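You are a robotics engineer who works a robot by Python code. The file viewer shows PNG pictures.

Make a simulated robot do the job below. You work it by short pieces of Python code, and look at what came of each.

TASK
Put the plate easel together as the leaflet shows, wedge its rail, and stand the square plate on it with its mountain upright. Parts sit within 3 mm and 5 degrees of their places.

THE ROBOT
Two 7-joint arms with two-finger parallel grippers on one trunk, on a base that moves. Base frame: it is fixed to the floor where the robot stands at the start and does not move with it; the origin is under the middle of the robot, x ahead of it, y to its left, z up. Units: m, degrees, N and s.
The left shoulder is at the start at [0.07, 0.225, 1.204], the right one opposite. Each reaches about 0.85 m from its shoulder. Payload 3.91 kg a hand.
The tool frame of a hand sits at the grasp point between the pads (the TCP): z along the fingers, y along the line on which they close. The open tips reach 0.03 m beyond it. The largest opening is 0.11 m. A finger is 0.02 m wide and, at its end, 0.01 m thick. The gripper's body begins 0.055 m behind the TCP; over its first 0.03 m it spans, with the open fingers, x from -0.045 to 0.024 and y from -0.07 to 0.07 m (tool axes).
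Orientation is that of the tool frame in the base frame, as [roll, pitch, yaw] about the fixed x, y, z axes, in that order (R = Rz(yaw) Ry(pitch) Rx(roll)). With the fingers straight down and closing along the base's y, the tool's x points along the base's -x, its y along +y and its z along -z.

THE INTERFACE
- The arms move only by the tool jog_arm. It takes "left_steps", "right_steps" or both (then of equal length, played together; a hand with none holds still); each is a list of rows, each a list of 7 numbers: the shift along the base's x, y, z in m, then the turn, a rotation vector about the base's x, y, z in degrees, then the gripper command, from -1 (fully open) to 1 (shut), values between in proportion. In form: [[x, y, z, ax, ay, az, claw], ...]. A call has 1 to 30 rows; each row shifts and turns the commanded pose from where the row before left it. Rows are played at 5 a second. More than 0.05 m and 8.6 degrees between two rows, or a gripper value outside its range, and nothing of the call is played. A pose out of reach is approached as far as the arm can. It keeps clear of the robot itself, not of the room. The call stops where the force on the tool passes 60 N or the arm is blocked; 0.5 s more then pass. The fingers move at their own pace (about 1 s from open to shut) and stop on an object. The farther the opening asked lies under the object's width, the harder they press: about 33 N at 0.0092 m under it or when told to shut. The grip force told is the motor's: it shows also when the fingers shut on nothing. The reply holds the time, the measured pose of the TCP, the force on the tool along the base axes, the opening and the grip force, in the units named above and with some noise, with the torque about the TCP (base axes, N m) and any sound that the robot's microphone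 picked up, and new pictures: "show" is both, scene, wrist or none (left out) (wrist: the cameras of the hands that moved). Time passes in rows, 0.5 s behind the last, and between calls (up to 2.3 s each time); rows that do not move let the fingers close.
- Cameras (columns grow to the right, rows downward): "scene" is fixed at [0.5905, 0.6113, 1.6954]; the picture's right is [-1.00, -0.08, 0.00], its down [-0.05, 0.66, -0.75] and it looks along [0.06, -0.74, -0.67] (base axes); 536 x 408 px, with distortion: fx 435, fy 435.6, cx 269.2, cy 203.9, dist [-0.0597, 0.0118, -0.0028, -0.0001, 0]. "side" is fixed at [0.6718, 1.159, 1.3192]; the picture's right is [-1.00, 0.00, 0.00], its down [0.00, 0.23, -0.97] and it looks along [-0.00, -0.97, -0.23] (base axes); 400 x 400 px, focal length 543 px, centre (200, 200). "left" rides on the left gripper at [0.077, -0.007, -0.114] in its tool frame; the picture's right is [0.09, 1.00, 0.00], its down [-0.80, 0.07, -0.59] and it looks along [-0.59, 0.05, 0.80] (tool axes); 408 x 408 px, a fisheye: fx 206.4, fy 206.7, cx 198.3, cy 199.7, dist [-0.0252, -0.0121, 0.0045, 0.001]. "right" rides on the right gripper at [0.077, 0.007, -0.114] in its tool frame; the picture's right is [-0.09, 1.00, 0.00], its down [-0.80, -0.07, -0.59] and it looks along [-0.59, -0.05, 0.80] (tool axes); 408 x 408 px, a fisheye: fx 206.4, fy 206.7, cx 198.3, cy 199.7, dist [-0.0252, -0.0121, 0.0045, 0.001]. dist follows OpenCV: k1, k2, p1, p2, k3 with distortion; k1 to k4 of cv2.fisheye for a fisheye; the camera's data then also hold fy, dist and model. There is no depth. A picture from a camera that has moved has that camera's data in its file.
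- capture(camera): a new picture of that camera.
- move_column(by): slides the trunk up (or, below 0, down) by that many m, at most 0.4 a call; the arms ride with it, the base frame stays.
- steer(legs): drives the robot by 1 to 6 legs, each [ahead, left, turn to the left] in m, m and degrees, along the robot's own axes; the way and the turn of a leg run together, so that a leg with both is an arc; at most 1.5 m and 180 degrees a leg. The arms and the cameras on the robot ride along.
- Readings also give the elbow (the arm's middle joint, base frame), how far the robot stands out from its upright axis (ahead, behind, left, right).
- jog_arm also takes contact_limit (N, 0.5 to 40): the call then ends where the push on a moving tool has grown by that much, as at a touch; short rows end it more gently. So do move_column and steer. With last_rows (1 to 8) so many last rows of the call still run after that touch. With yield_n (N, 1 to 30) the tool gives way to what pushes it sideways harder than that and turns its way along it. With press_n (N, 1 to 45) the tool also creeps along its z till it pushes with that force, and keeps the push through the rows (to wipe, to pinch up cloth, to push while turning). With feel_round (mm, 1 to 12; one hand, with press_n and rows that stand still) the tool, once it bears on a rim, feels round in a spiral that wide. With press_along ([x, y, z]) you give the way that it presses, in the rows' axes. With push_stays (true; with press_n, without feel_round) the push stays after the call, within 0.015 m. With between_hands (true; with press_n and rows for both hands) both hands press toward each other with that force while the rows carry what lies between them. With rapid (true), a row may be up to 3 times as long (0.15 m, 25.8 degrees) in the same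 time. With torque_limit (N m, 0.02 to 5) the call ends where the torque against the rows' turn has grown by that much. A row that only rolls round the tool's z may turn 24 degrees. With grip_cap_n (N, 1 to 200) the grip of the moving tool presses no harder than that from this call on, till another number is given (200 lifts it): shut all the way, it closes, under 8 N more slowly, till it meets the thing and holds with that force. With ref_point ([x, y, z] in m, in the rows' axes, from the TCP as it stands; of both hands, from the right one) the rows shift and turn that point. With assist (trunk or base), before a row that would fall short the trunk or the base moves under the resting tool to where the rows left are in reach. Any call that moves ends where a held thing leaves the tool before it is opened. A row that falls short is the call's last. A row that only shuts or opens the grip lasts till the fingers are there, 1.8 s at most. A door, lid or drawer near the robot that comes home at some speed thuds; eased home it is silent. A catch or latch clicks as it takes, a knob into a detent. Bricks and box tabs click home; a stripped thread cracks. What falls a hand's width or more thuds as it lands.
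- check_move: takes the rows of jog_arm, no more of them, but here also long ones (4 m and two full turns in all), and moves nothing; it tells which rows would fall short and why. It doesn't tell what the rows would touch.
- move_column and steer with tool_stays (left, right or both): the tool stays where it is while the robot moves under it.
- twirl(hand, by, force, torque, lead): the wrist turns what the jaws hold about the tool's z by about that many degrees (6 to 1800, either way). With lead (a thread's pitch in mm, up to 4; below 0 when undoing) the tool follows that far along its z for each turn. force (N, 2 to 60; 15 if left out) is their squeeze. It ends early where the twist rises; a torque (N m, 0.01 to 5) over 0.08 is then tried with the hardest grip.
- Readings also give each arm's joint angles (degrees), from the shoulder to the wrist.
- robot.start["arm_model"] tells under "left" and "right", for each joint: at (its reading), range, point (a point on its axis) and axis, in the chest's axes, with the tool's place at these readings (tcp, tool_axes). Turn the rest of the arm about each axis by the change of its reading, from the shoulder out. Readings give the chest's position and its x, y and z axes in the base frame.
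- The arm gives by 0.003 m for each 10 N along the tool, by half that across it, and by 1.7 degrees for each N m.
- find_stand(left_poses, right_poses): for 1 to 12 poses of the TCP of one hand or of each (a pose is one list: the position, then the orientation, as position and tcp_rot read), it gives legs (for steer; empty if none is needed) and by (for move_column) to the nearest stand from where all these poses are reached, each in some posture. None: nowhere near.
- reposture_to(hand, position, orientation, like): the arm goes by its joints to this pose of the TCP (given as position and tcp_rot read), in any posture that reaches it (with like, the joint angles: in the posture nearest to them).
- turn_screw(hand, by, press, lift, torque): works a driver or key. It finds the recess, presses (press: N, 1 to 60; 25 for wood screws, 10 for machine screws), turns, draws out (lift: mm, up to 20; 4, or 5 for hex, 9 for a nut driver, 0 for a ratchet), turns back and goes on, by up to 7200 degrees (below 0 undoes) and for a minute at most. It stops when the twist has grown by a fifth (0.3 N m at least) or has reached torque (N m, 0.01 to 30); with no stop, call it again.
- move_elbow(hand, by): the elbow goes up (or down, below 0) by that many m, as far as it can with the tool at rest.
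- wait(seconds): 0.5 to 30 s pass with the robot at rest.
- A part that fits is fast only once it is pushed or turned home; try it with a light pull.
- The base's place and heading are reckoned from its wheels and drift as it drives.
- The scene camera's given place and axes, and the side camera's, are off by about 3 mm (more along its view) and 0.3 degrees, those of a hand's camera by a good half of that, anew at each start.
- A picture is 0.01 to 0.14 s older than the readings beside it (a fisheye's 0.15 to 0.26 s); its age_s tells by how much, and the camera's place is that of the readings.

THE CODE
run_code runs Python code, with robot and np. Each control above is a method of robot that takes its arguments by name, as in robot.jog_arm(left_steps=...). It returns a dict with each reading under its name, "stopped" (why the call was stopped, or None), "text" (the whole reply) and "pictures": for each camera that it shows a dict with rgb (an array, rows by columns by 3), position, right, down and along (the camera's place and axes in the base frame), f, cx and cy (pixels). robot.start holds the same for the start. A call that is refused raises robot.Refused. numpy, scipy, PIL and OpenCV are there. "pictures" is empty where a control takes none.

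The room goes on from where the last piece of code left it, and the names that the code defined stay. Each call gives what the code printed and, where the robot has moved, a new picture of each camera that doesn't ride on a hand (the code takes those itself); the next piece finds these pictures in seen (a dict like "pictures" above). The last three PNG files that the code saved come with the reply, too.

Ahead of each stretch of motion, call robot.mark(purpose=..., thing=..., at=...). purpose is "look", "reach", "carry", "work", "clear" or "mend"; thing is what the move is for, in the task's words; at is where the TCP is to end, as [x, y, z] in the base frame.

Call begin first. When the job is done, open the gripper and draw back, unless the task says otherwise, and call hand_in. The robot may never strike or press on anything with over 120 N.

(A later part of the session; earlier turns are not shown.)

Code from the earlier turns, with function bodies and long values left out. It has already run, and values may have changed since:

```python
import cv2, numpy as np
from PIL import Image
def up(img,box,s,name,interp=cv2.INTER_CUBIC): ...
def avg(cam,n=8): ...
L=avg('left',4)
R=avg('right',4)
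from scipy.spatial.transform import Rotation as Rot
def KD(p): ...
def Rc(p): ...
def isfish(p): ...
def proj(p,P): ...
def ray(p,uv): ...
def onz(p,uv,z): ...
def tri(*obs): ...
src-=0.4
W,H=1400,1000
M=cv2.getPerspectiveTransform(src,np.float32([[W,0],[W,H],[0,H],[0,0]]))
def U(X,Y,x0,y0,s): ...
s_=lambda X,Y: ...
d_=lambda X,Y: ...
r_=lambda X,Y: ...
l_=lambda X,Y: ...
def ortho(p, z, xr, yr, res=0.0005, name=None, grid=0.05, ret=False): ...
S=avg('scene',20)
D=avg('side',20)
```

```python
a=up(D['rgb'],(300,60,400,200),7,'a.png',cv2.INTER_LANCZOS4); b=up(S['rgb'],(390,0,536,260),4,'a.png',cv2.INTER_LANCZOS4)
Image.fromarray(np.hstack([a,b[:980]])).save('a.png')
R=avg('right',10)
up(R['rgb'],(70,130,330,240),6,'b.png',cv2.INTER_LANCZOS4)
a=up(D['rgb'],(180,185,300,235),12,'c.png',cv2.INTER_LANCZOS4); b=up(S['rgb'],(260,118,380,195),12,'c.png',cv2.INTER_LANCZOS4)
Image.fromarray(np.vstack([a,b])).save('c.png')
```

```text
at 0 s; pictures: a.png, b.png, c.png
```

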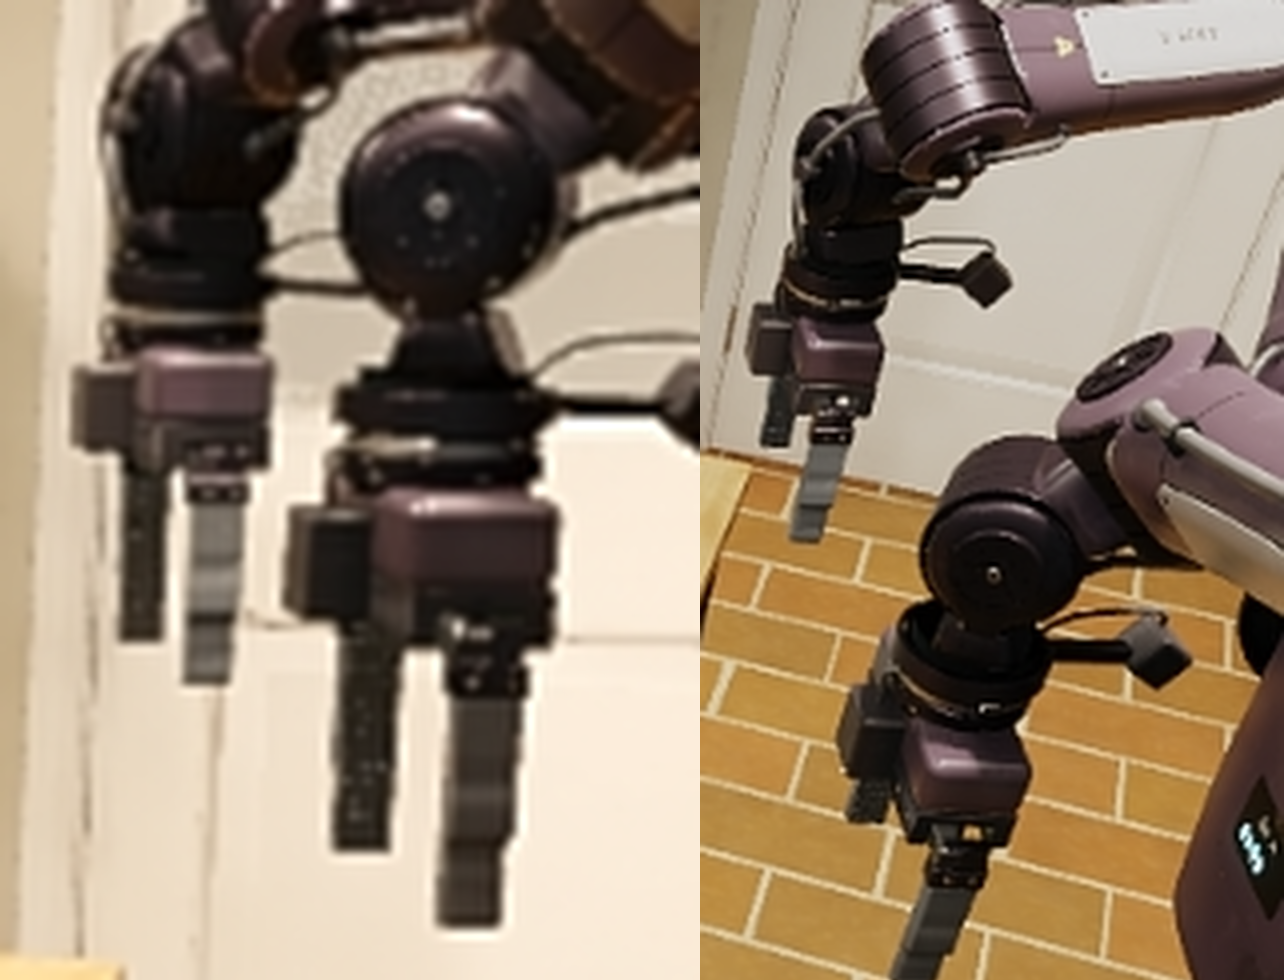

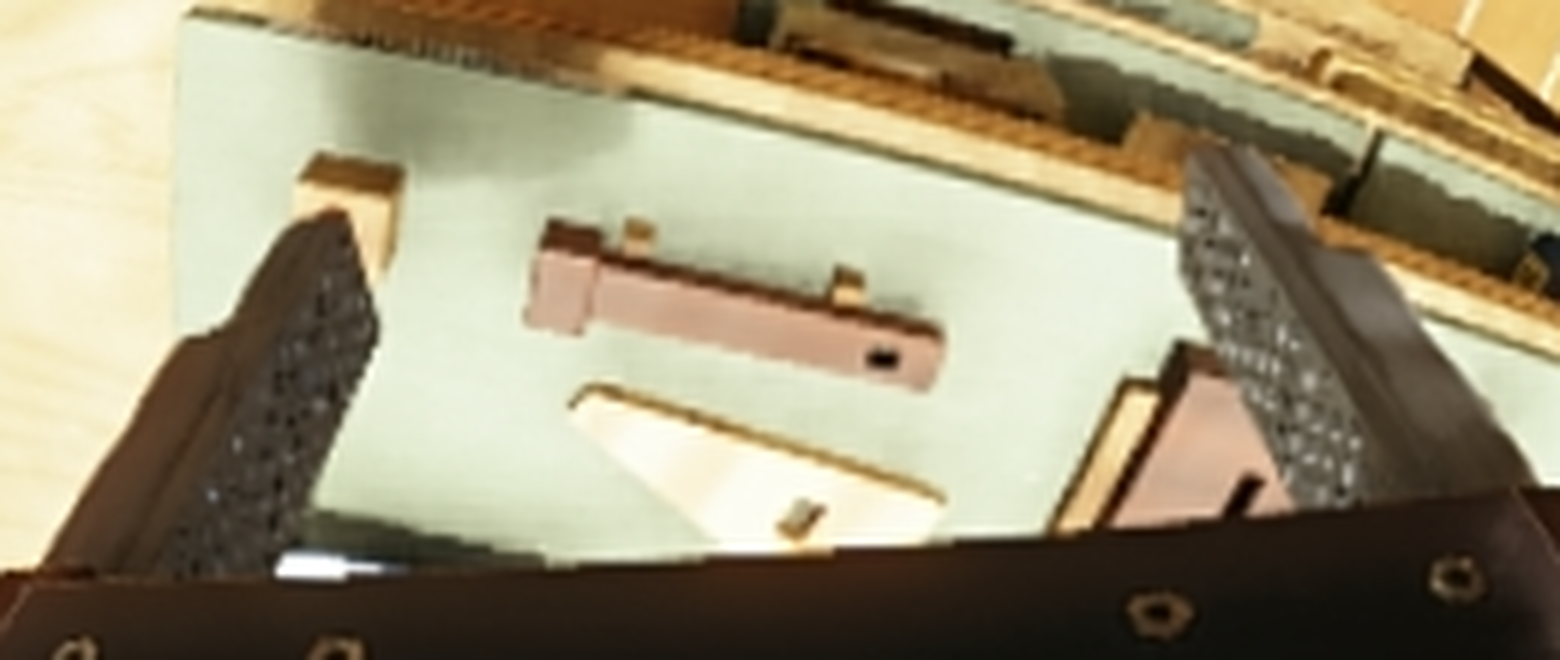

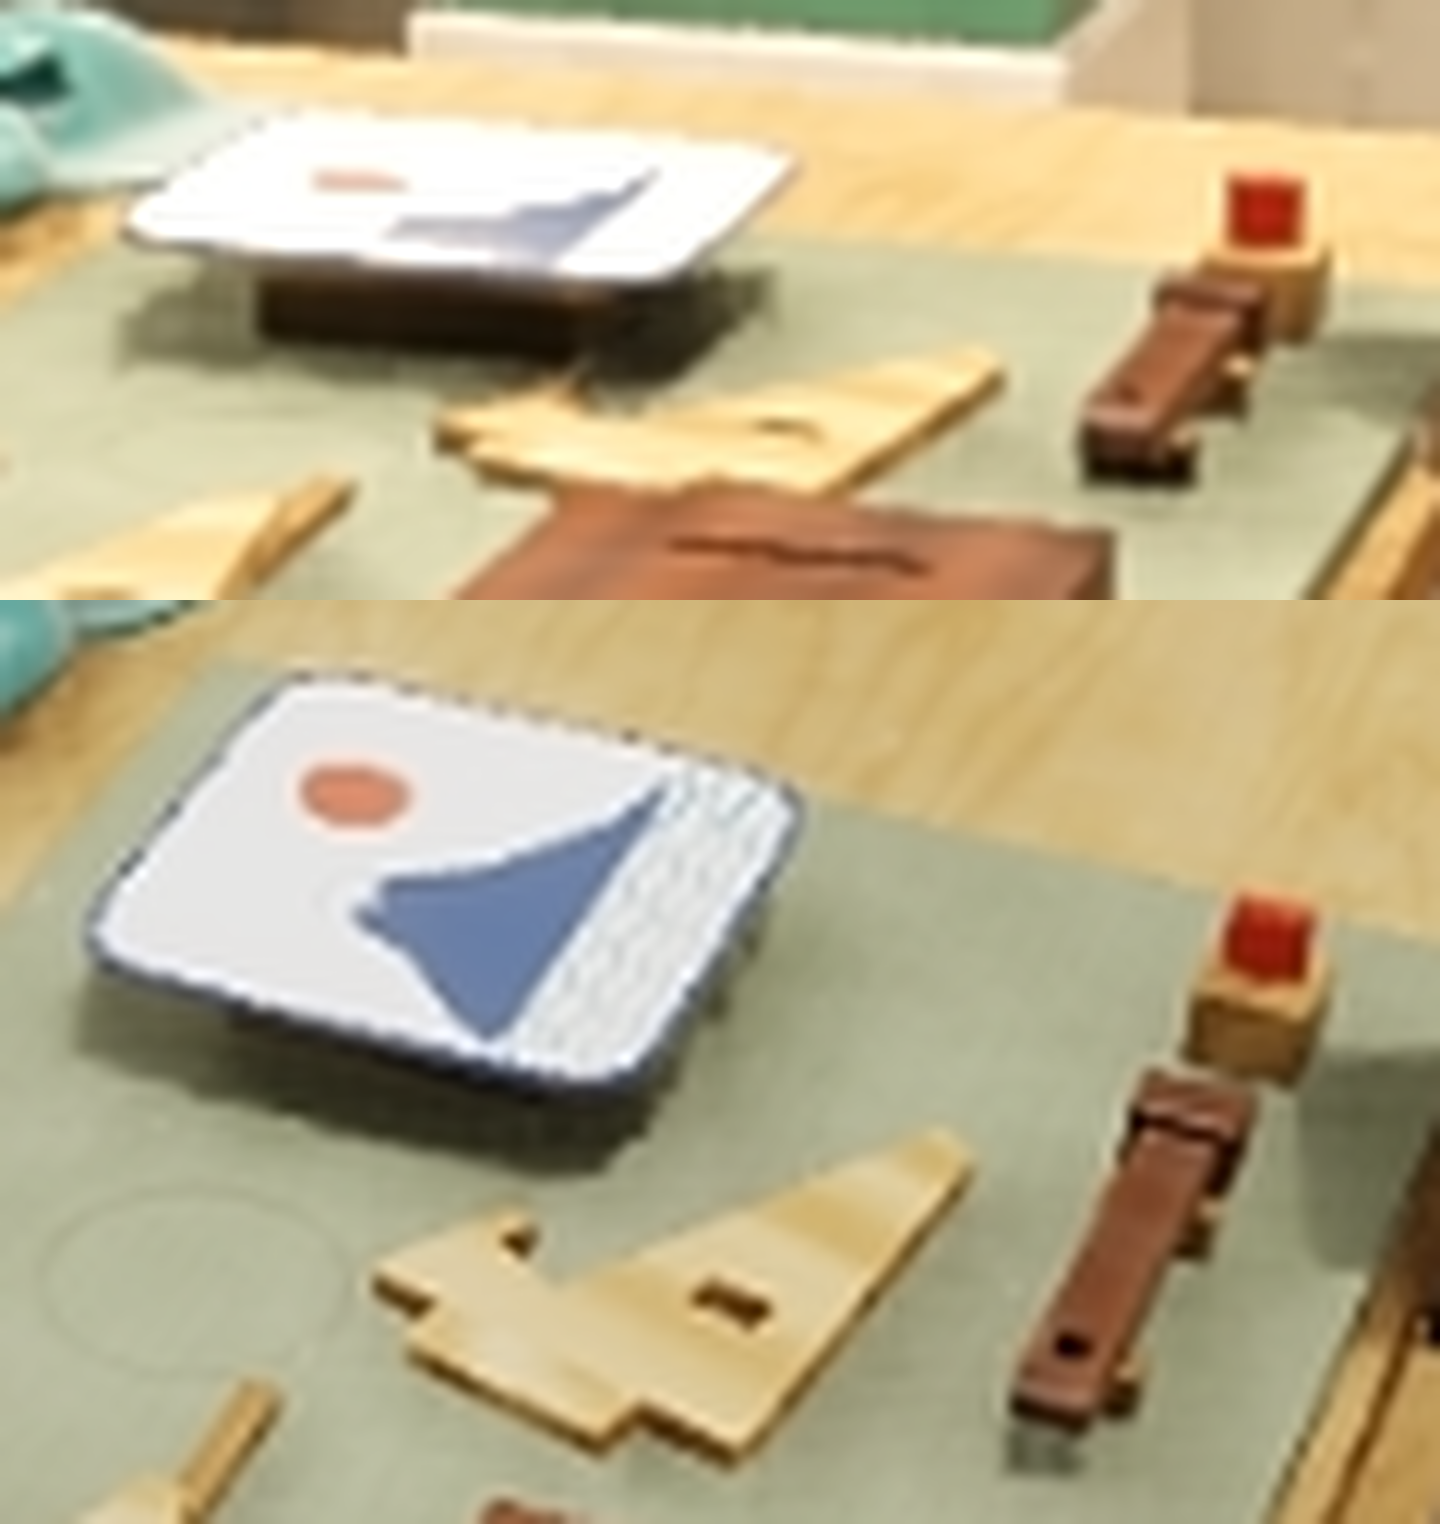

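```python
from scipy.optimize import least_squares
AM=robot.start['arm_model']
def rod(a,t):
    a=np.array(a,float);a=a/np.linalg.norm(a);K=np.array([[0,-a[2],a[1]],[a[2],0,-a[0]],[-a[1],a[0],0]]);t=np.radians(t)
    return np.eye(3)+np.sin(t)*K+(1-np.cos(t))*K@K
def fk(h,q):
    m=AM[h];Rm=np.eye(3);t=np.zeros(3);pts=[];axs=[]
    for i in range(7):
        p=np.array(m['point'][i]);a=np.array(m['axis'][i]);pts.append(Rm@p+t);axs.append(Rm@a)
        Ri=rod(a,q[i]-m['at'][i]); t=t+Rm@(p-Ri@p); Rm=Rm@Ri
    return Rm@np.array(m['tcp'])+t,Rm@np.array(m['tool_axes']).T,np.array(pts),np.array(axs)
def ik(h,p,Rt,q0,it=60,null=0.3):
    rg=np.array(AM[h]['range']);mid=rg.mean(1);half=(rg[:,1]-rg[:,0])/2;q=np.array(q0,float)
    for k in range(it):
        P,Rm,pts,axs=fk(h,q);e=np.r_[p-P,0.2*Rot.from_matrix(Rt@Rm.T).as_rotvec()]
        J=np.vstack([np.cross(axs,P-pts).T,0.2*axs.T]);s=(q-mid)/half
        w=1/(1+30*s**8);Jw=J*w;Ji=(Jw.T@np.linalg.inv(Jw@J.T+1e-5*np.eye(6)))
        dq=np.degrees(Ji@e)
        if k<it-5: dq+=(np.eye(7)-Ji@J)@(-null*w*60*s**5)
        dq*=min(1,15/max(1e-9,abs(dq).max())); q=np.clip(q+dq,rg[:,0]+2,rg[:,1]-2)
    P,Rm,pts,axs=fk(h,q);e=np.r_[p-P,0.2*Rot.from_matrix(Rt@Rm.T).as_rotvec()]
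    return q,np.linalg.norm(e),pts
th=np.radians(-19.3);u=np.array([np.cos(th),np.sin(th),0]);v=np.array([-np.sin(th),np.cos(th),0]);Z=np.array([0,0,1.])
def frame(z,x):
    z=np.array(z,float);z/=np.linalg.norm(z);x=np.array(x,float);x=x-z*(x@z);x/=np.linalg.norm(x);return np.c_[x,np.cross(z,x),z]
def tilt(a,camup=True,yaw=0):
    z=np.sin(np.radians(a))*v-np.cos(np.radians(a))*Z;x=np.cos(np.radians(a))*v+np.sin(np.radians(a))*Z
    return rod(Z,yaw)@frame(z,x if camup else -x)
poses=dict(pickB=([.68,-.295,.91],tilt(45,True,-4)),putL=([.572,-.235,.99],tilt(45,False)),pickA=([.495,-.465,.905],tilt(45,True,-20)),putR=([.545,-.31,.99],tilt(45,False)),
 rail=([.405,-.515,.91],tilt(40)),railin=([.54,-.315,.96],tilt(40)),wedge=([.38,-.57,.935],tilt(-20)),wedgein=([.59,-.19,.99],tilt(-20)),
 plate=([.565,-.69,.915],tilt(62)),platein=([.52,-.33,1.0],rod(v,-72)@tilt(62)))
def tochest(st,p,Rt):
    Rb=rod(Z,st[2]);return Rb.T@(np.array(p)-[st[0],st[1],st[3]]),Rb.T@Rt
rng=np.random.default_rng(0)
def sols(h,st,p,Rt,n=8):
    rg=np.array(AM[h]['range']);out=[]
    for i in range(n):
        q0=AM[h]['at'] if i==0 else rng.uniform(rg[:,0],rg[:,1])
        q,e,pts=ik(h,*tochest(st,p,Rt),q0)
        if e<1e-3 and not any(abs(q-o[0]).max()<25 for o in out): out.append((q,np.minimum(q-rg[:,0],rg[:,1]-q).min(),pts[3][2]+st[3]))
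    return out
for st in [(0.12,-0.17,0,1.25),]:
    print(st,'u',np.array([st[0],st[1],0])@u)
    for n,(p,Rt) in poses.items():
        for q,m,ez in sols('right',st,p,Rt): print(' ',n,q.round(0),round(m),round(ez,2))
def eul(Rm): return Rot.from_matrix(Rm).as_euler('xyz',degrees=True)
print(robot.find_stand(right_poses=[list(map(float,list(p)+list(eul(Rt)))) for p,Rt in poses.values()])['text'])
```

```text
(0.12, -0.17, 0, 1.25) u 0.16944356095123547
  pickB [103. -18. 142.  83.  74. -16. -43.] 5 1.3
  pickB [  59.   51.  -75.   89.  -43.    8. -126.] 41 1.15
  putL [ 50.  56. -58. 118. -55.  -4.  67.] 26 1.14
  putL [-57. 136.  32. 121.  -5.   6.  90.] 9 1.36
  putL [ 101.   58. -118.  120.  -26.    4.   80.] 24 1.27
  pickA [109.  15. 140. 117.  78.  -9. -87.] 6 1.33
  pickA [ -43.   57.   27.  120.  -53.    3. -139.] 23 1.13
  pickA [  65.  100. -103.  123.  -18.   11. -125.] 21 1.26
  pickA [ 162.   70.  145.  123.    6.   11. -114.] 2 1.33
  putR [ 48.  74. -58. 124. -48.   6.  63.] 20 1.19
  putR [ 122.   69. -144.  125.  -22.   12.   73.] 3 1.3
  putR [ 27.  67. -33. 123. -58.   3.  59.] 21 1.15
  putR [-47. 119.  22. 126. -12.  13.  77.] 18 1.34
  rail [ -40.  136.  -45.  121.   38.   26. -121.] 11 1.4
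  rail [ 121.   30.  133.  119.   63.   19. -112.] 14 1.37
  railin [  89.   73. -107.  123.  -38.    6. -113.] 21 1.24
  wedge [ -29.  126.   -3.  136.  -62.   -7. -106.] 8 1.39
  wedgein [ 115.  -11. -130.   76.  -74.   39.  -85.] 10 1.36
  plate [ 47.  66. -99.  33.  62.  91. -74.] 22 1.15
  platein [ 32.  87. -88. 132.  31.   7. 158.] 12 1.22
  platein [-31.  12.  22. 131. -56.   1. 130.] 13 0.99
legs: [[0.15, -0.075, 0.0]]
by: -0.1
at 0 s; pictures: scene, side
```

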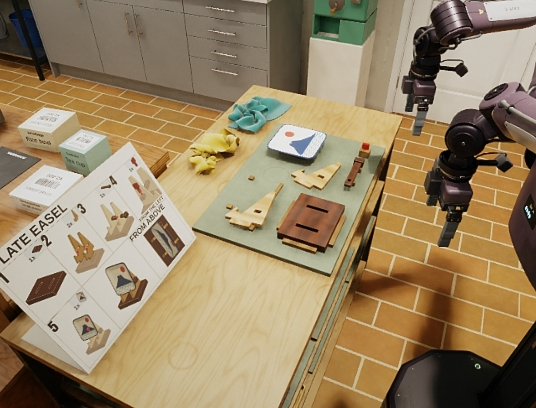

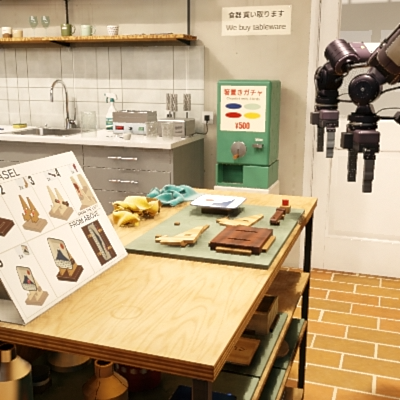

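```python
poses['wedge']=([.38,-.57,.935],tilt(0));poses['wedgein']=([.59,-.20,.99],tilt(0))
poses['wedge2']=([.38,-.57,.935],tilt(0,False));poses['wedgein2']=([.59,-.20,.99],tilt(0,False))
rgR=np.array(AM['right']['range'])
for st in [(0.11,-0.15,0,1.2),(0.10,-0.19,0,1.2),(0.08,-0.22,0,1.2),(0.08,-0.22,-10,1.2),(0.10,-0.19,0,1.26),(0.07,-0.26,0,1.26),(0.07,-0.26,-10,1.24)]:
    print(st,'u',round(np.array([st[0],st[1],0])@u,3))
    for n,(p,Rt) in poses.items():
        best=None
        for q0 in ([55,80,-70,110,-30,10,-110],[55,80,-70,110,-30,10,60],[30,125,-20,120,-70,20,-100],[30,125,-20,120,-70,20,60],[110,60,-100,100,-60,20,-100]):
            q,e,pts=ik('right',*tochest(st,p,Rt),q0);m=np.minimum(q-rgR[:,0],rgR[:,1]-q).min()-e*1e3
            if best is None or m>best[0]: best=(m,q,e,pts[3][2]+st[3])
        print('   %-9s'%n,best[1].round(0),round(best[0]),round(best[3],2))
```

```text
(0.11, -0.15, 0, 1.2) u 0.153
   pickB     [  75.   55.  -88.   92.  -41.   15. -119.] 43 1.15
   putL      [ 68.  62. -69. 119. -53.   5.  74.] 25 1.15
   pickA     [  45.  105.  -77.  125.  -20.   17. -119.] 19 1.25
   putR      [ 49.  76. -49. 124. -55.  13.  66.] 20 1.15
   rail      [  32.  118.  -70.  123.  -26.   36. -141.] 21 1.31
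   railin    [  56.   75.  -60.  123.  -56.    9. -115.] 21 1.16
   wedge     [  23.  120.  -42.  133.  -60.   10. -132.] 11 1.33
   wedgein   [ 118.   16. -117.   95.  -69.   25.  -83.] 15 1.33
   plate     [  92.   75. -133.   50.  -19.   87. -142.] 14 1.19
   platein   [ 43.  96. -89. 137.  25.   8. 166.] 6 1.21
   wedge2    [ 28. 118. -45. 133. -64.   9.  47.] 11 1.32
   wedgein2  [ 117.   17. -116.   95.  -70.   24.   96.] 14 1.33
(0.1, -0.19, 0, 1.2) u 0.157
   pickB     [  76.   49.  -88.   90.  -41.   12. -116.] 43 1.15
   putL      [ 71.  54. -71. 116. -53.   1.  77.] 28 1.14
   pickA     [  47.  101.  -76.  127.  -22.   10. -116.] 17 1.23
   putR      [ 64.  70. -64. 123. -53.   8.  71.] 21 1.16
   rail      [  39.  114.  -72.  128.  -30.   29. -138.] 16 1.29
   railin    [  61.   67.  -65.  122.  -57.    4. -110.] 22 1.15
   wedge     [  16.  117.  -31.  137.  -62.    8. -123.] 7 1.33
   wedgein   [ 117.    8. -117.   88.  -68.   28.  -82.] 16 1.33
   plate     [  94.   76. -128.   58.  -33.   79. -151.] 19 1.19
   platein   [ 33.  89. -78. 137.  23.  -0. 164.] 7 1.18
   wedge2    [ 20. 114. -33. 136. -66.   7.  56.] 8 1.31
   wedgein2  [ 116.    9. -115.   88.  -70.   27.   97.] 14 1.32
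(0.08, -0.22, 0, 1.2) u 0.148
   pickB     [  77.   43.  -89.   85.  -40.   11. -115.] 44 1.15
   putL      [ 76.  48. -78. 111. -51.   0.  79.] 33 1.15
   pickA     [  50.   94.  -76.  127.  -25.    5. -113.] 17 1.21
   putR      [ 68.  62. -69. 119. -53.   6.  73.] 25 1.15
   rail      [  45.  108.  -73.  129.  -34.   24. -135.] 15 1.26
   railin    [  74.   62.  -79.  118.  -52.    4. -106.] 26 1.16
   wedge     [   1.  114.  -13.  136.  -65.    8. -116.] 8 1.32
   wedgein   [ 116.    1. -118.   78.  -69.   31.  -84.] 15 1.32
   plate     [  90.   76. -121.   62.  -33.   74. -147.] 25 1.19
   platein   [ 23.  80. -63. 135.  17.  -6. 162.] 9 1.14
   wedge2    [  3. 110. -13. 136. -69.   7.  64.] 8 1.3
   wedgein2  [ 114.    2. -116.   78.  -71.   29.   94.] 13 1.32
(0.08, -0.22, -10, 1.2) u 0.148
   pickB     [  81.   26.  -95.   73.  -40.   16. -115.] 44 1.16
   putL      [ 79.  33. -81. 101. -51.   3.  76.] 33 1.16
   pickA     [  41.   75.  -58.  120.  -41.    1. -117.] 24 1.14
   putR      [ 78.  47. -80. 110. -51.   8.  72.] 33 1.16
   rail      [  42.   89.  -58.  123.  -49.   20. -136.] 21 1.19
   railin    [  83.   46.  -88.  109.  -50.    7. -107.] 34 1.17
   wedge     [ -30.  126.   17.  130.  -56.   12. -112.] 14 1.35
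   wedgein   [ 114.  -14. -117.   64.  -70.   35.  -92.] 9 1.31
   plate     [  86.   59. -118.   54.  -31.   76. -144.] 28 1.18
   platein   [ -8.  16.  -3. 127. -51. -15. 137.] 17 0.91
   wedge2    [-31. 126.  18. 130. -57.  12.  68.] 14 1.35
   wedgein2  [ 113.  -14. -115.   63.  -73.   33.   86.] 9 1.3
(0.1, -0.19, 0, 1.26) u 0.157
   pickB     [  70.   46.  -91.   85.  -35.   12. -120.] 49 1.19
   putL      [ 58.  53. -68. 113. -50.  -4.  68.] 31 1.16
   pickA     [  37.   94.  -77.  121.  -15.    7. -122.] 23 1.26
   putR      [ 44.  66. -53. 119. -52.   2.  61.] 25 1.17
   rail      [  27.  106.  -71.  122.  -22.   25. -142.] 22 1.32
   railin    [  52.   66.  -65.  118.  -51.   -0. -118.] 26 1.18
   wedge     [  45.  100.  -64.  131.  -72.   -6. -129.] 12 1.29
   wedgein   [ 108.    9. -116.   86.  -68.   19.  -84.] 16 1.34
   plate     [  72.   72. -115.   51.  -15.   80. -141.] 31 1.22
   platein   [ 16.  80. -69. 129.  26.   4. 157.] 15 1.2
   wedge2    [ 17. 105. -40. 132. -64.  -4.  53.] 12 1.33
   wedgein2  [ 106.    9. -114.   86.  -70.   18.   96.] 14 1.34
(0.07, -0.26, 0, 1.26) u 0.152
   pickB     [  72.   34.  -93.   75.  -34.   10. -117.] 50 1.18
   putL      [ 67.  39. -76. 103. -48.  -7.  72.] 36 1.17
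   pickA     [  32.   81.  -66.  121.  -22.   -4. -119.] 23 1.21
   putR      [ 58.  53. -68. 112. -50.  -3.  67.] 32 1.17
   rail      [  39.   96.  -75.  125.  -30.   14. -136.] 19 1.27
   railin    [  67.   53.  -81.  111.  -47.   -4. -111.] 33 1.19
   wedge     [ -33.  119.    7.  134.  -52.   -1. -107.] 10 1.38
   wedgein   [ 105.   -7. -117.   66.  -70.   25.  -87.] 14 1.33
   plate     [  74.   72. -112.   63.  -15.   68. -136.] 35 1.22
   platein   [  0.  58. -42. 126.   6.  -5. 147.] 18 1.09
   wedge2    [-34. 118.   8. 134. -53.  -1.  73.] 10 1.37
   wedgein2  [ 104.   -6. -115.   65.  -72.   23.   91.] 12 1.32
(0.07, -0.26, -10, 1.24) u 0.152
   pickB     [  76.   17.  -95.   64.  -37.   15. -118.] 40 1.17
   putL      [ 73.  25. -80.  94. -50.  -2.  71.] 34 1.16
   pickA     [  40.   66.  -63.  116.  -37.   -6. -120.] 28 1.14
   putR      [ 72.  39. -79. 105. -50.   2.  69.] 34 1.17
   rail      [  45.   81.  -68.  121.  -46.   12. -135.] 23 1.2
   railin    [  78.   38.  -89.  104.  -47.    1. -109.] 37 1.19
   wedge     [ -46.  132.   26.  129.  -51.    6. -104.] 15 1.37
   wedgein   [ 104.  -21. -115.   47.  -75.   30.  -99.] -25 1.3
   plate     [  80.   57. -116.   58.  -18.   69. -135.] 31 1.2
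   platein   [ -7.  20. -17. 121. -36. -13. 130.] 23 0.96
   wedge2    [-46. 132.  27. 129. -52.   6.  76.] 15 1.37
   wedgein2  [ 103.  -21. -114.   46.  -77.   29.   80.] -25 1.29
at 0 s; pictures: none, as the robot has not moved
```

```python
S0,D0,L0,R0=S,D,avg('left',8),R
def show(r,hs=('left','right')):
    print('t',r['t'],'stopped',r['stopped'])
    for h in hs:
        if h+'_position' in r: print(h,r[h+'_position'],r[h+'_tcp_rot'],'F',r[h+'_contact_force'],'T',r[h+'_torque'],'gap',r[h+'_finger_gap'],r[h+'_finger_force'],'q',r.get(h+'_joint angles'))
robot.mark(purpose='reach',thing='the left upright of the easel',at=[0.388,-0.611,1.168])
r=robot.steer(legs=[[0.09,-0.19,0]]);print(r['text'])
r=robot.move_column(by=0.05);print(r['text'])
```

```text
t: 2.2
left_position: [0.3927, -0.2427, 1.0976]
left_tcp_rot: [179.8, -0.2, -180.0]
left_contact_force: [0.2, -0.5, -0.1]
left_torque: [0.01, 0.0, 0.02]
left_finger_gap: 0.1101
left_finger_force: 0.1
left_joint angles: [139.9, 6.6, -100.4, 115.6, -61.4, 42.3, -154.5]
left_elbow: [0.3541, 0.0528, 1.43]
right_position: [0.39, -0.6078, 1.1156]
right_tcp_rot: [179.8, -0.2, -179.9]
right_contact_force: [-0.8, 0.6, 0.1]
right_torque: [0.01, 0.01, -0.04]
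right_finger_gap: 0.1099
right_finger_force: 0.0
right_joint angles: [26.7, 128.9, -11.9, 125.6, -83.8, 39.0, 114.3]
right_elbow: [0.0928, -0.6444, 1.3779]
trunk travel left (down, up): [-0.699, 0.241]
robot x, y, heading: [0.0924, -0.1873, -0.3]
stands out: [0.355, 0.265, 0.303, 0.544]
chest position: [0.093, -0.1898, 1.2034]
chest axes: [[1.0, 0.001, -0.0031], [-0.001, 1.0, 0.0034], [0.0031, -0.0034, 1.0]]
t: 3.4
left_position: [0.3924, -0.2414, 1.1466]
left_tcp_rot: [179.9, -0.2, -180.0]
left_contact_force: [-0.4, 0.5, 0.2]
left_torque: [0.01, 0.05, 0.0]
left_finger_gap: 0.1101
left_finger_force: 0.1
left_joint angles: [139.8, 6.6, -100.4, 115.8, -61.4, 42.1, -154.5]
left_elbow: [0.3555, 0.0554, 1.4774]
right_position: [0.3893, -0.6083, 1.1658]
right_tcp_rot: [179.9, -0.2, -179.9]
right_contact_force: [-0.2, 0.9, 0.1]
right_torque: [-0.01, 0.01, -0.01]
right_finger_gap: 0.1099
right_finger_force: 0.1
right_joint angles: [26.8, 128.8, -12.0, 125.7, -83.6, 38.9, 114.4]
right_elbow: [0.0932, -0.6436, 1.4265]
trunk travel left (down, up): [-0.749, 0.191]
robot x, y, heading: [0.0924, -0.1873, -0.3]
stands out: [0.355, 0.265, 0.305, 0.543]
chest position: [0.0917, -0.1876, 1.254]
chest axes: [[1.0, 0.0012, -0.0027], [-0.0011, 1.0, 0.0023], [0.0028, -0.0023, 1.0]]
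at 3 s; pictures: scene, side
```

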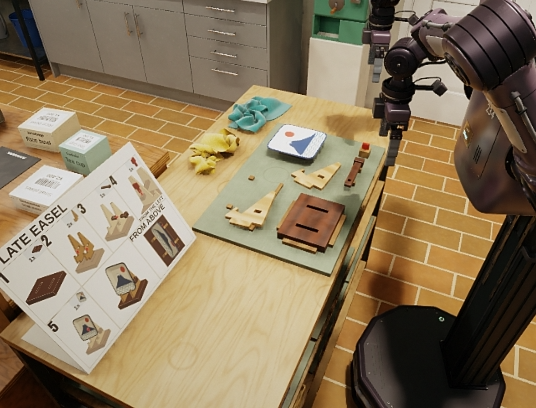

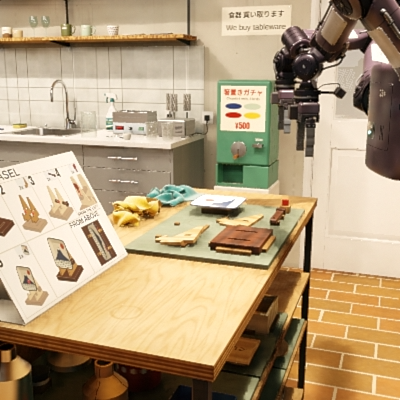

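```python
def grab(cam,n=8):
    rs=[robot.capture(camera=cam) for i in range(n)];ps=[r['pictures'][cam] for r in rs]
    p=dict(ps[-1]); p['rgb']=np.clip(np.mean([q['rgb'].astype(float) for q in ps],0)+.5,0,255).astype(np.uint8)
    p['position']=np.mean([q['position'] for q in ps],0);M=np.mean([Rc(q) for q in ps],0);a,_,b=np.linalg.svd(M);M=a@b
    p['right'],p['down'],p['along']=M;p['cam']=cam;p['sd']=np.std([q['position'] for q in ps],0)
    for h in ('left','right'):
        if h+'_position' in rs[0]:
            p[h+'_p']=np.mean([r[h+'_position'] for r in rs],0);p[h+'_R']=Rot.from_euler('xyz',[r[h+'_tcp_rot'] for r in rs],degrees=True).mean().as_matrix()
            p[h+'_gap']=np.mean([r[h+'_finger_gap'] for r in rs])
    return p
L1=grab('left');R1=grab('right');print(L1.keys(),L1['sd'],R1['sd'])
print(robot.capture(camera='left')['text'])
def big(p,name,s=3,rot=0):
    o=cv2.resize(p['rgb'],None,fx=s,fy=s,interpolation=cv2.INTER_CUBIC);Image.fromarray(np.rot90(o,rot)).save(name)
big(L1,'a.png');big(R1,'b.png');ortho(L1,0.895,(0.40,0.70),(-0.55,-0.08),0.0004,'c.png');
```

```text
dict_keys(['position', 'right', 'down', 'along', 'f', 'cx', 'cy', 'fy', 'dist', 'model', 'age_s', 'rgb', 'cam', 'sd']) [0. 0. 0.] [0. 0. 0.]
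taken
at 3 s; pictures: a.png, b.png, c.png
```

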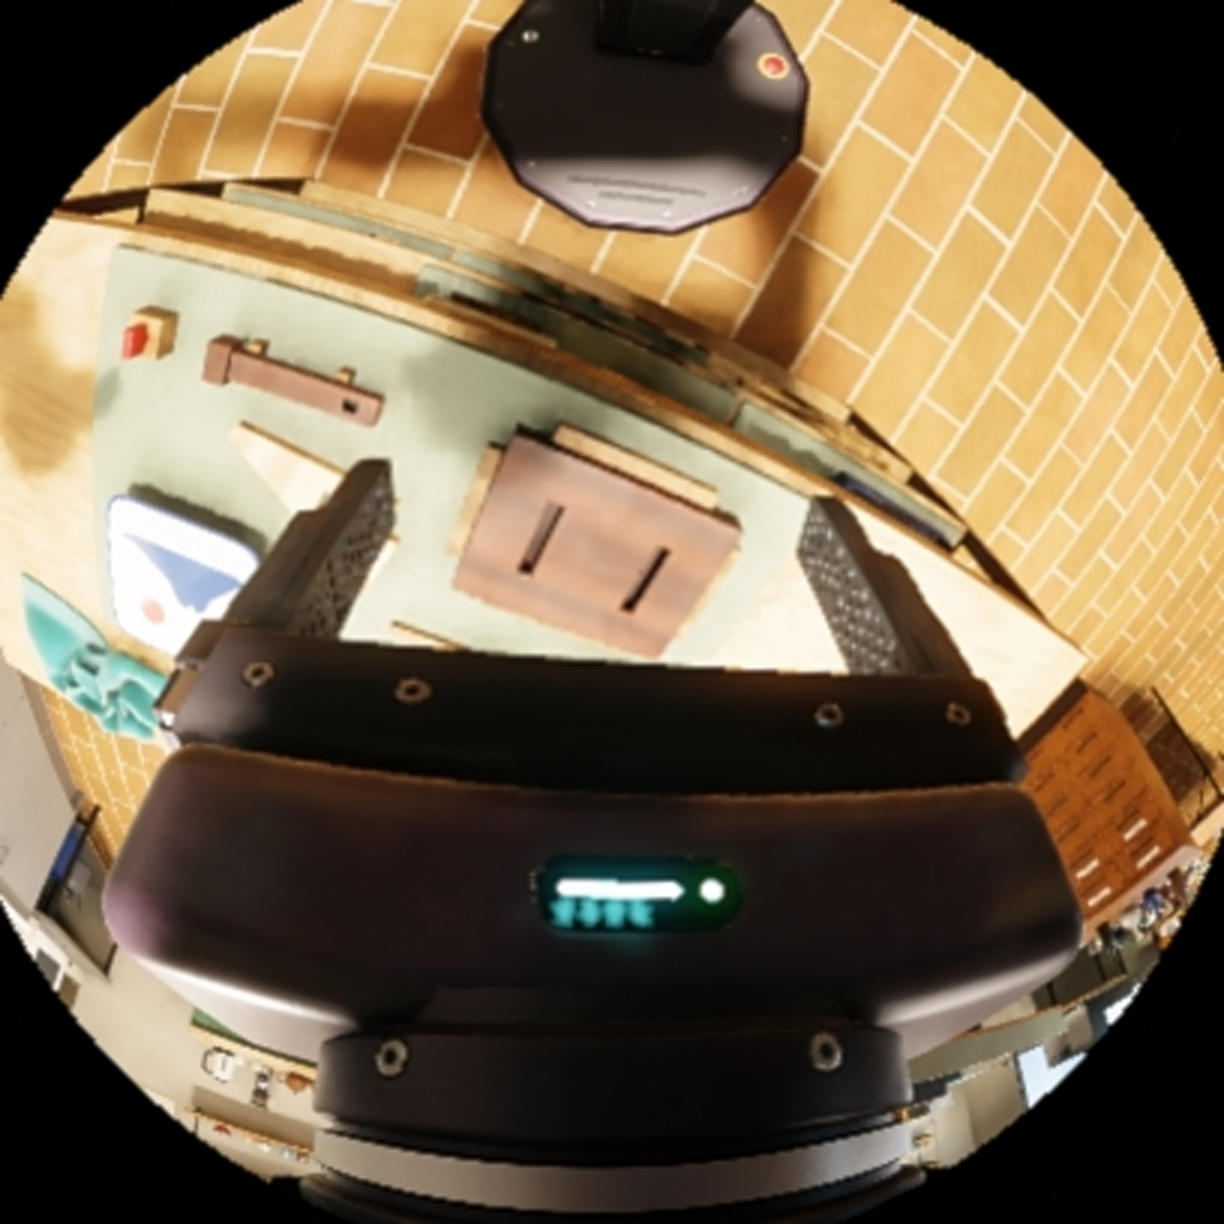

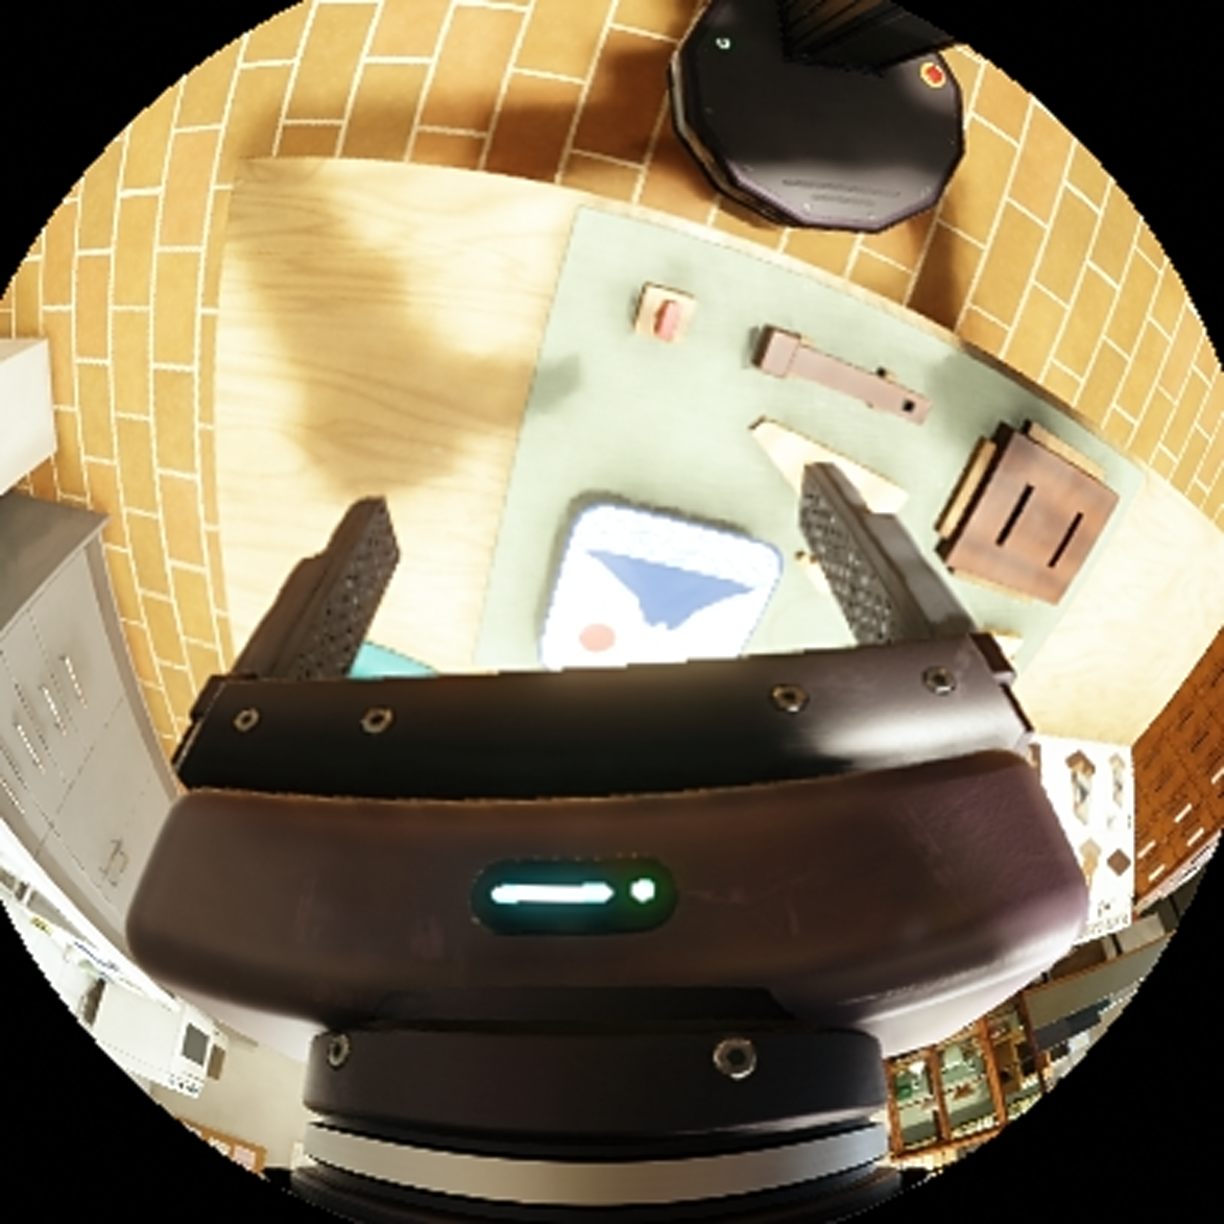

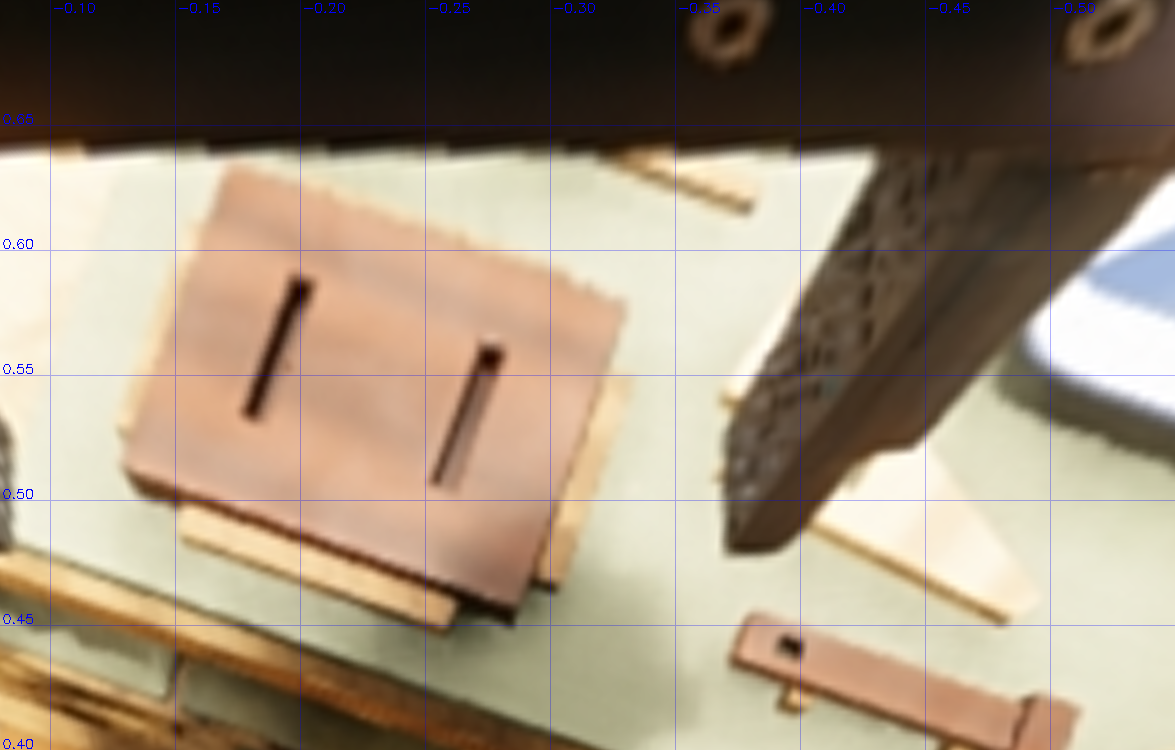

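```python
cur=r
def pose(h,r=None):
    r=r or cur;return np.array(r[h+'_position'],float),Rot.from_euler('xyz',r[h+'_tcp_rot'],degrees=True).as_matrix()
def claw(g): return float(np.clip(1-2*g/0.11,-1,1))
grip={'left':-1.0,'right':-1.0}
def rv(Rm): return Rot.from_matrix(Rm).as_rotvec(degrees=True)
def ex(w): return Rot.from_rotvec(w,degrees=True).as_matrix()
def swingtwist(R0,R1,hint=0):
    c=np.cross(R0[:,2],R1[:,2]);n=np.linalg.norm(c);sw=c/max(n,1e-12)*np.degrees(np.arctan2(n,R0[:,2]@R1[:,2]))
    tw=rv((ex(sw)@R0).T@R1)[2];tw+=360*np.round((hint-tw)/360)
    return lambda s: ex(sw*s)@R0@ex([0,0,tw*s])
def bez(*P):
    from math import comb
    P=np.array(P,float);n=len(P)-1
    return lambda s: sum(comb(n,i)*s**i*(1-s)**(n-i)*P[i] for i in range(n+1))
def ease(s,k=0.5): return (1-k)*s+k*(3*s*s-2*s**3)
def win(s,a,b): return ease(np.clip((s-a)/(b-a),0,1))
def rows(ps,Rs,gs):
    gs=np.broadcast_to(gs,len(ps))
    return [[float(x) for x in np.r_[ps[i]-ps[i-1],rv(Rs[i]@Rs[i-1].T),gs[i]]] for i in range(1,len(ps))]
def path(fp,fR,g,n,k=0.5):
    ss=[ease(s,k) for s in np.linspace(0,1,n+1)]
    return rows([fp(s) for s in ss],[fR(s) for s in ss],[g(s) for s in ss] if callable(g) else g)
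def lim(rw):
    a=np.array(rw);return len(a),np.linalg.norm(a[:,:3],axis=1).max().round(4),np.linalg.norm(a[:,3:6],axis=1).max().round(2)
def jog(hs=('right',),**k):
    global cur
    cur=robot.jog_arm(**k)
    for h in ('left','right'):
        if h+'_steps' in k: grip[h]=k[h+'_steps'][-1][6]
    show(cur,hs)
    ex_=[l for l in cur['text'].split('\n') if not l.startswith(('t:','left_','right_','trunk','robot x','stands','chest'))]
    if ex_: print(ex_)
    return cur
p0,R0_=pose('right');pl,Rl=pose('left')
hovB=np.array([0.665,-0.315,0.975]);RB=tilt(45,True,-4)
fR=swingtwist(R0_,RB,240)
for hint in (240,-120):
    fR=swingtwist(R0_,RB,hint);print(hint,fR(.5)[:,0])
az=np.radians(-55);f_=np.array([np.cos(az),np.sin(az),0])
RLp=frame(np.sin(np.radians(20))*f_-np.cos(np.radians(20))*Z,-f_);pLp=np.array([0.46,-0.03,1.11])
st=(0.092,-0.188,0,1.254)
print(ik('left',*tochest(st,pLp,RLp),cur['left_joint angles'])[:2])
print(rv((R0_.T@RB)))
```

```text
240 [-0.567   0.796   0.2119]
-120 [ 0.567  -0.796  -0.2119]
(array([ 168.    ,   36.0585, -145.    ,  140.3455,  -26.7308,   28.4348, -170.    ]), np.float64(0.20480316819941596))
[-44.2929  28.7977 106.5791]
at 3 s; pictures: none, as the robot has not moved
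```

```python
fR=swingtwist(R0_,RB,-240);fp=bez(p0,[0.55,-0.52,1.08],hovB)
rw=path(fp,fR,-1,8,0)
print(robot.check_move(right_steps=rw)['text'])
pPut=np.array([.572,-.225,1.0]);RP=tilt(45,False)
rw2=path(bez(hovB,[.63,-.28,1.06],pPut),swingtwist(RB,RP,180),-1,6,0)
print(robot.check_move(right_steps=rw+rw2)['text'])
rw3=path(bez(pPut,[.54,-.315,.96]),swingtwist(RP,tilt(40),-180),-1,6,0)
print(robot.check_move(right_steps=rw+rw2+rw3)['text'])
rw4=path(bez([.54,-.315,.96],[.59,-.19,.99]),swingtwist(tilt(40),tilt(0)),-1,4,0)
print(robot.check_move(right_steps=rw+rw2+rw3+rw4))
```

```text
every row is in reach
every row is in reach
every row is in reach
{'stopped': None, 'text': 'right hand would fall short: row 23, 24 (row 23: joint 1, 2 at its end (1 is at the shoulder); short by 0.035 m and 10.0 degrees; another posture of the arm reaches the last pose; with assist the robot looks for a place from which the rows are in reach)', 'right hand would fall short': 'row 23, 24 (row 23: joint 1, 2 at its end (1 is at the shoulder); short by 0.035 m and 10.0 degrees; another posture of the arm reaches the last pose; with assist the robot looks for a place from which the rows are in reach)', 'pictures': {}}
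at 3 s; pictures: scene, side
```

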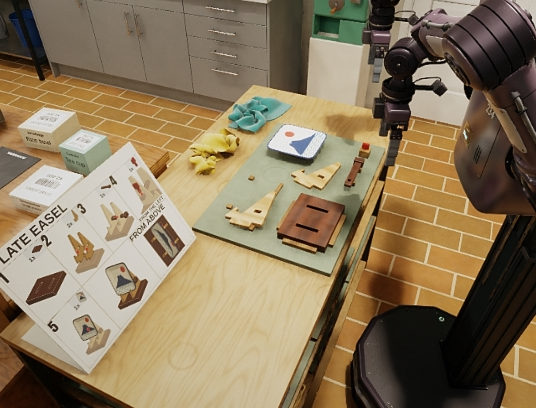

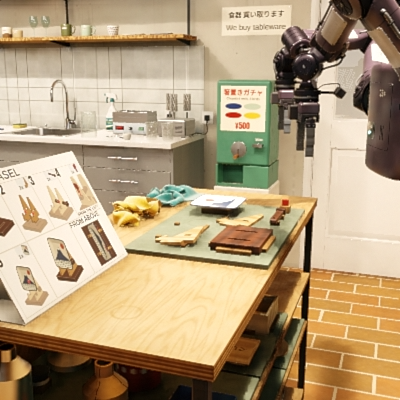

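```python
rw=path(fp,fR,lambda s:claw(0.11-0.025*win(s,0.6,1)),34,0.2);print(lim(rw))
robot.mark(purpose='reach',thing='the left upright of the easel',at=[0.68,-0.29,0.905])
jog(right_steps=rw[:16]);R2=grab('right');R2['r']=cur
jog(right_steps=rw[16:]);R3=grab('right');R3['r']=cur
print(hovB,eul(RB))
big(R2,'a.png');big(R3,'b.png')
```

```text
(34, np.float64(0.0147), np.float64(8.11))
t 7.1 stopped None
right [0.5294, -0.4986, 1.083] [-164.1, 13.8, -62.5] F [0.1, -0.7, -0.1] T [-0.04, 0.01, 0.01] gap 0.1099 0.1 q [-9.6, 127.8, 1.2, 117.9, -39.3, 35.7, 25.2]
["right joints allow a turn about the tool's z of: [150.0, -210.0]"]
t 11.7 stopped None
right [0.6635, -0.3136, 0.9761] [180.0, -45.3, 66.5] F [-0.6, 0.8, 0.6] T [0.02, 0.02, 0.02] gap 0.0862 0.0 q [-62.0, 142.3, 27.7, 97.3, 3.9, 20.0, -86.4]
["right joints allow a turn about the tool's z of: [260.0, -90.0]"]
[ 0.665 -0.315  0.975] [180.  -45.   66.7]
at 12 s; pictures: scene, side, a.png, b.png
```

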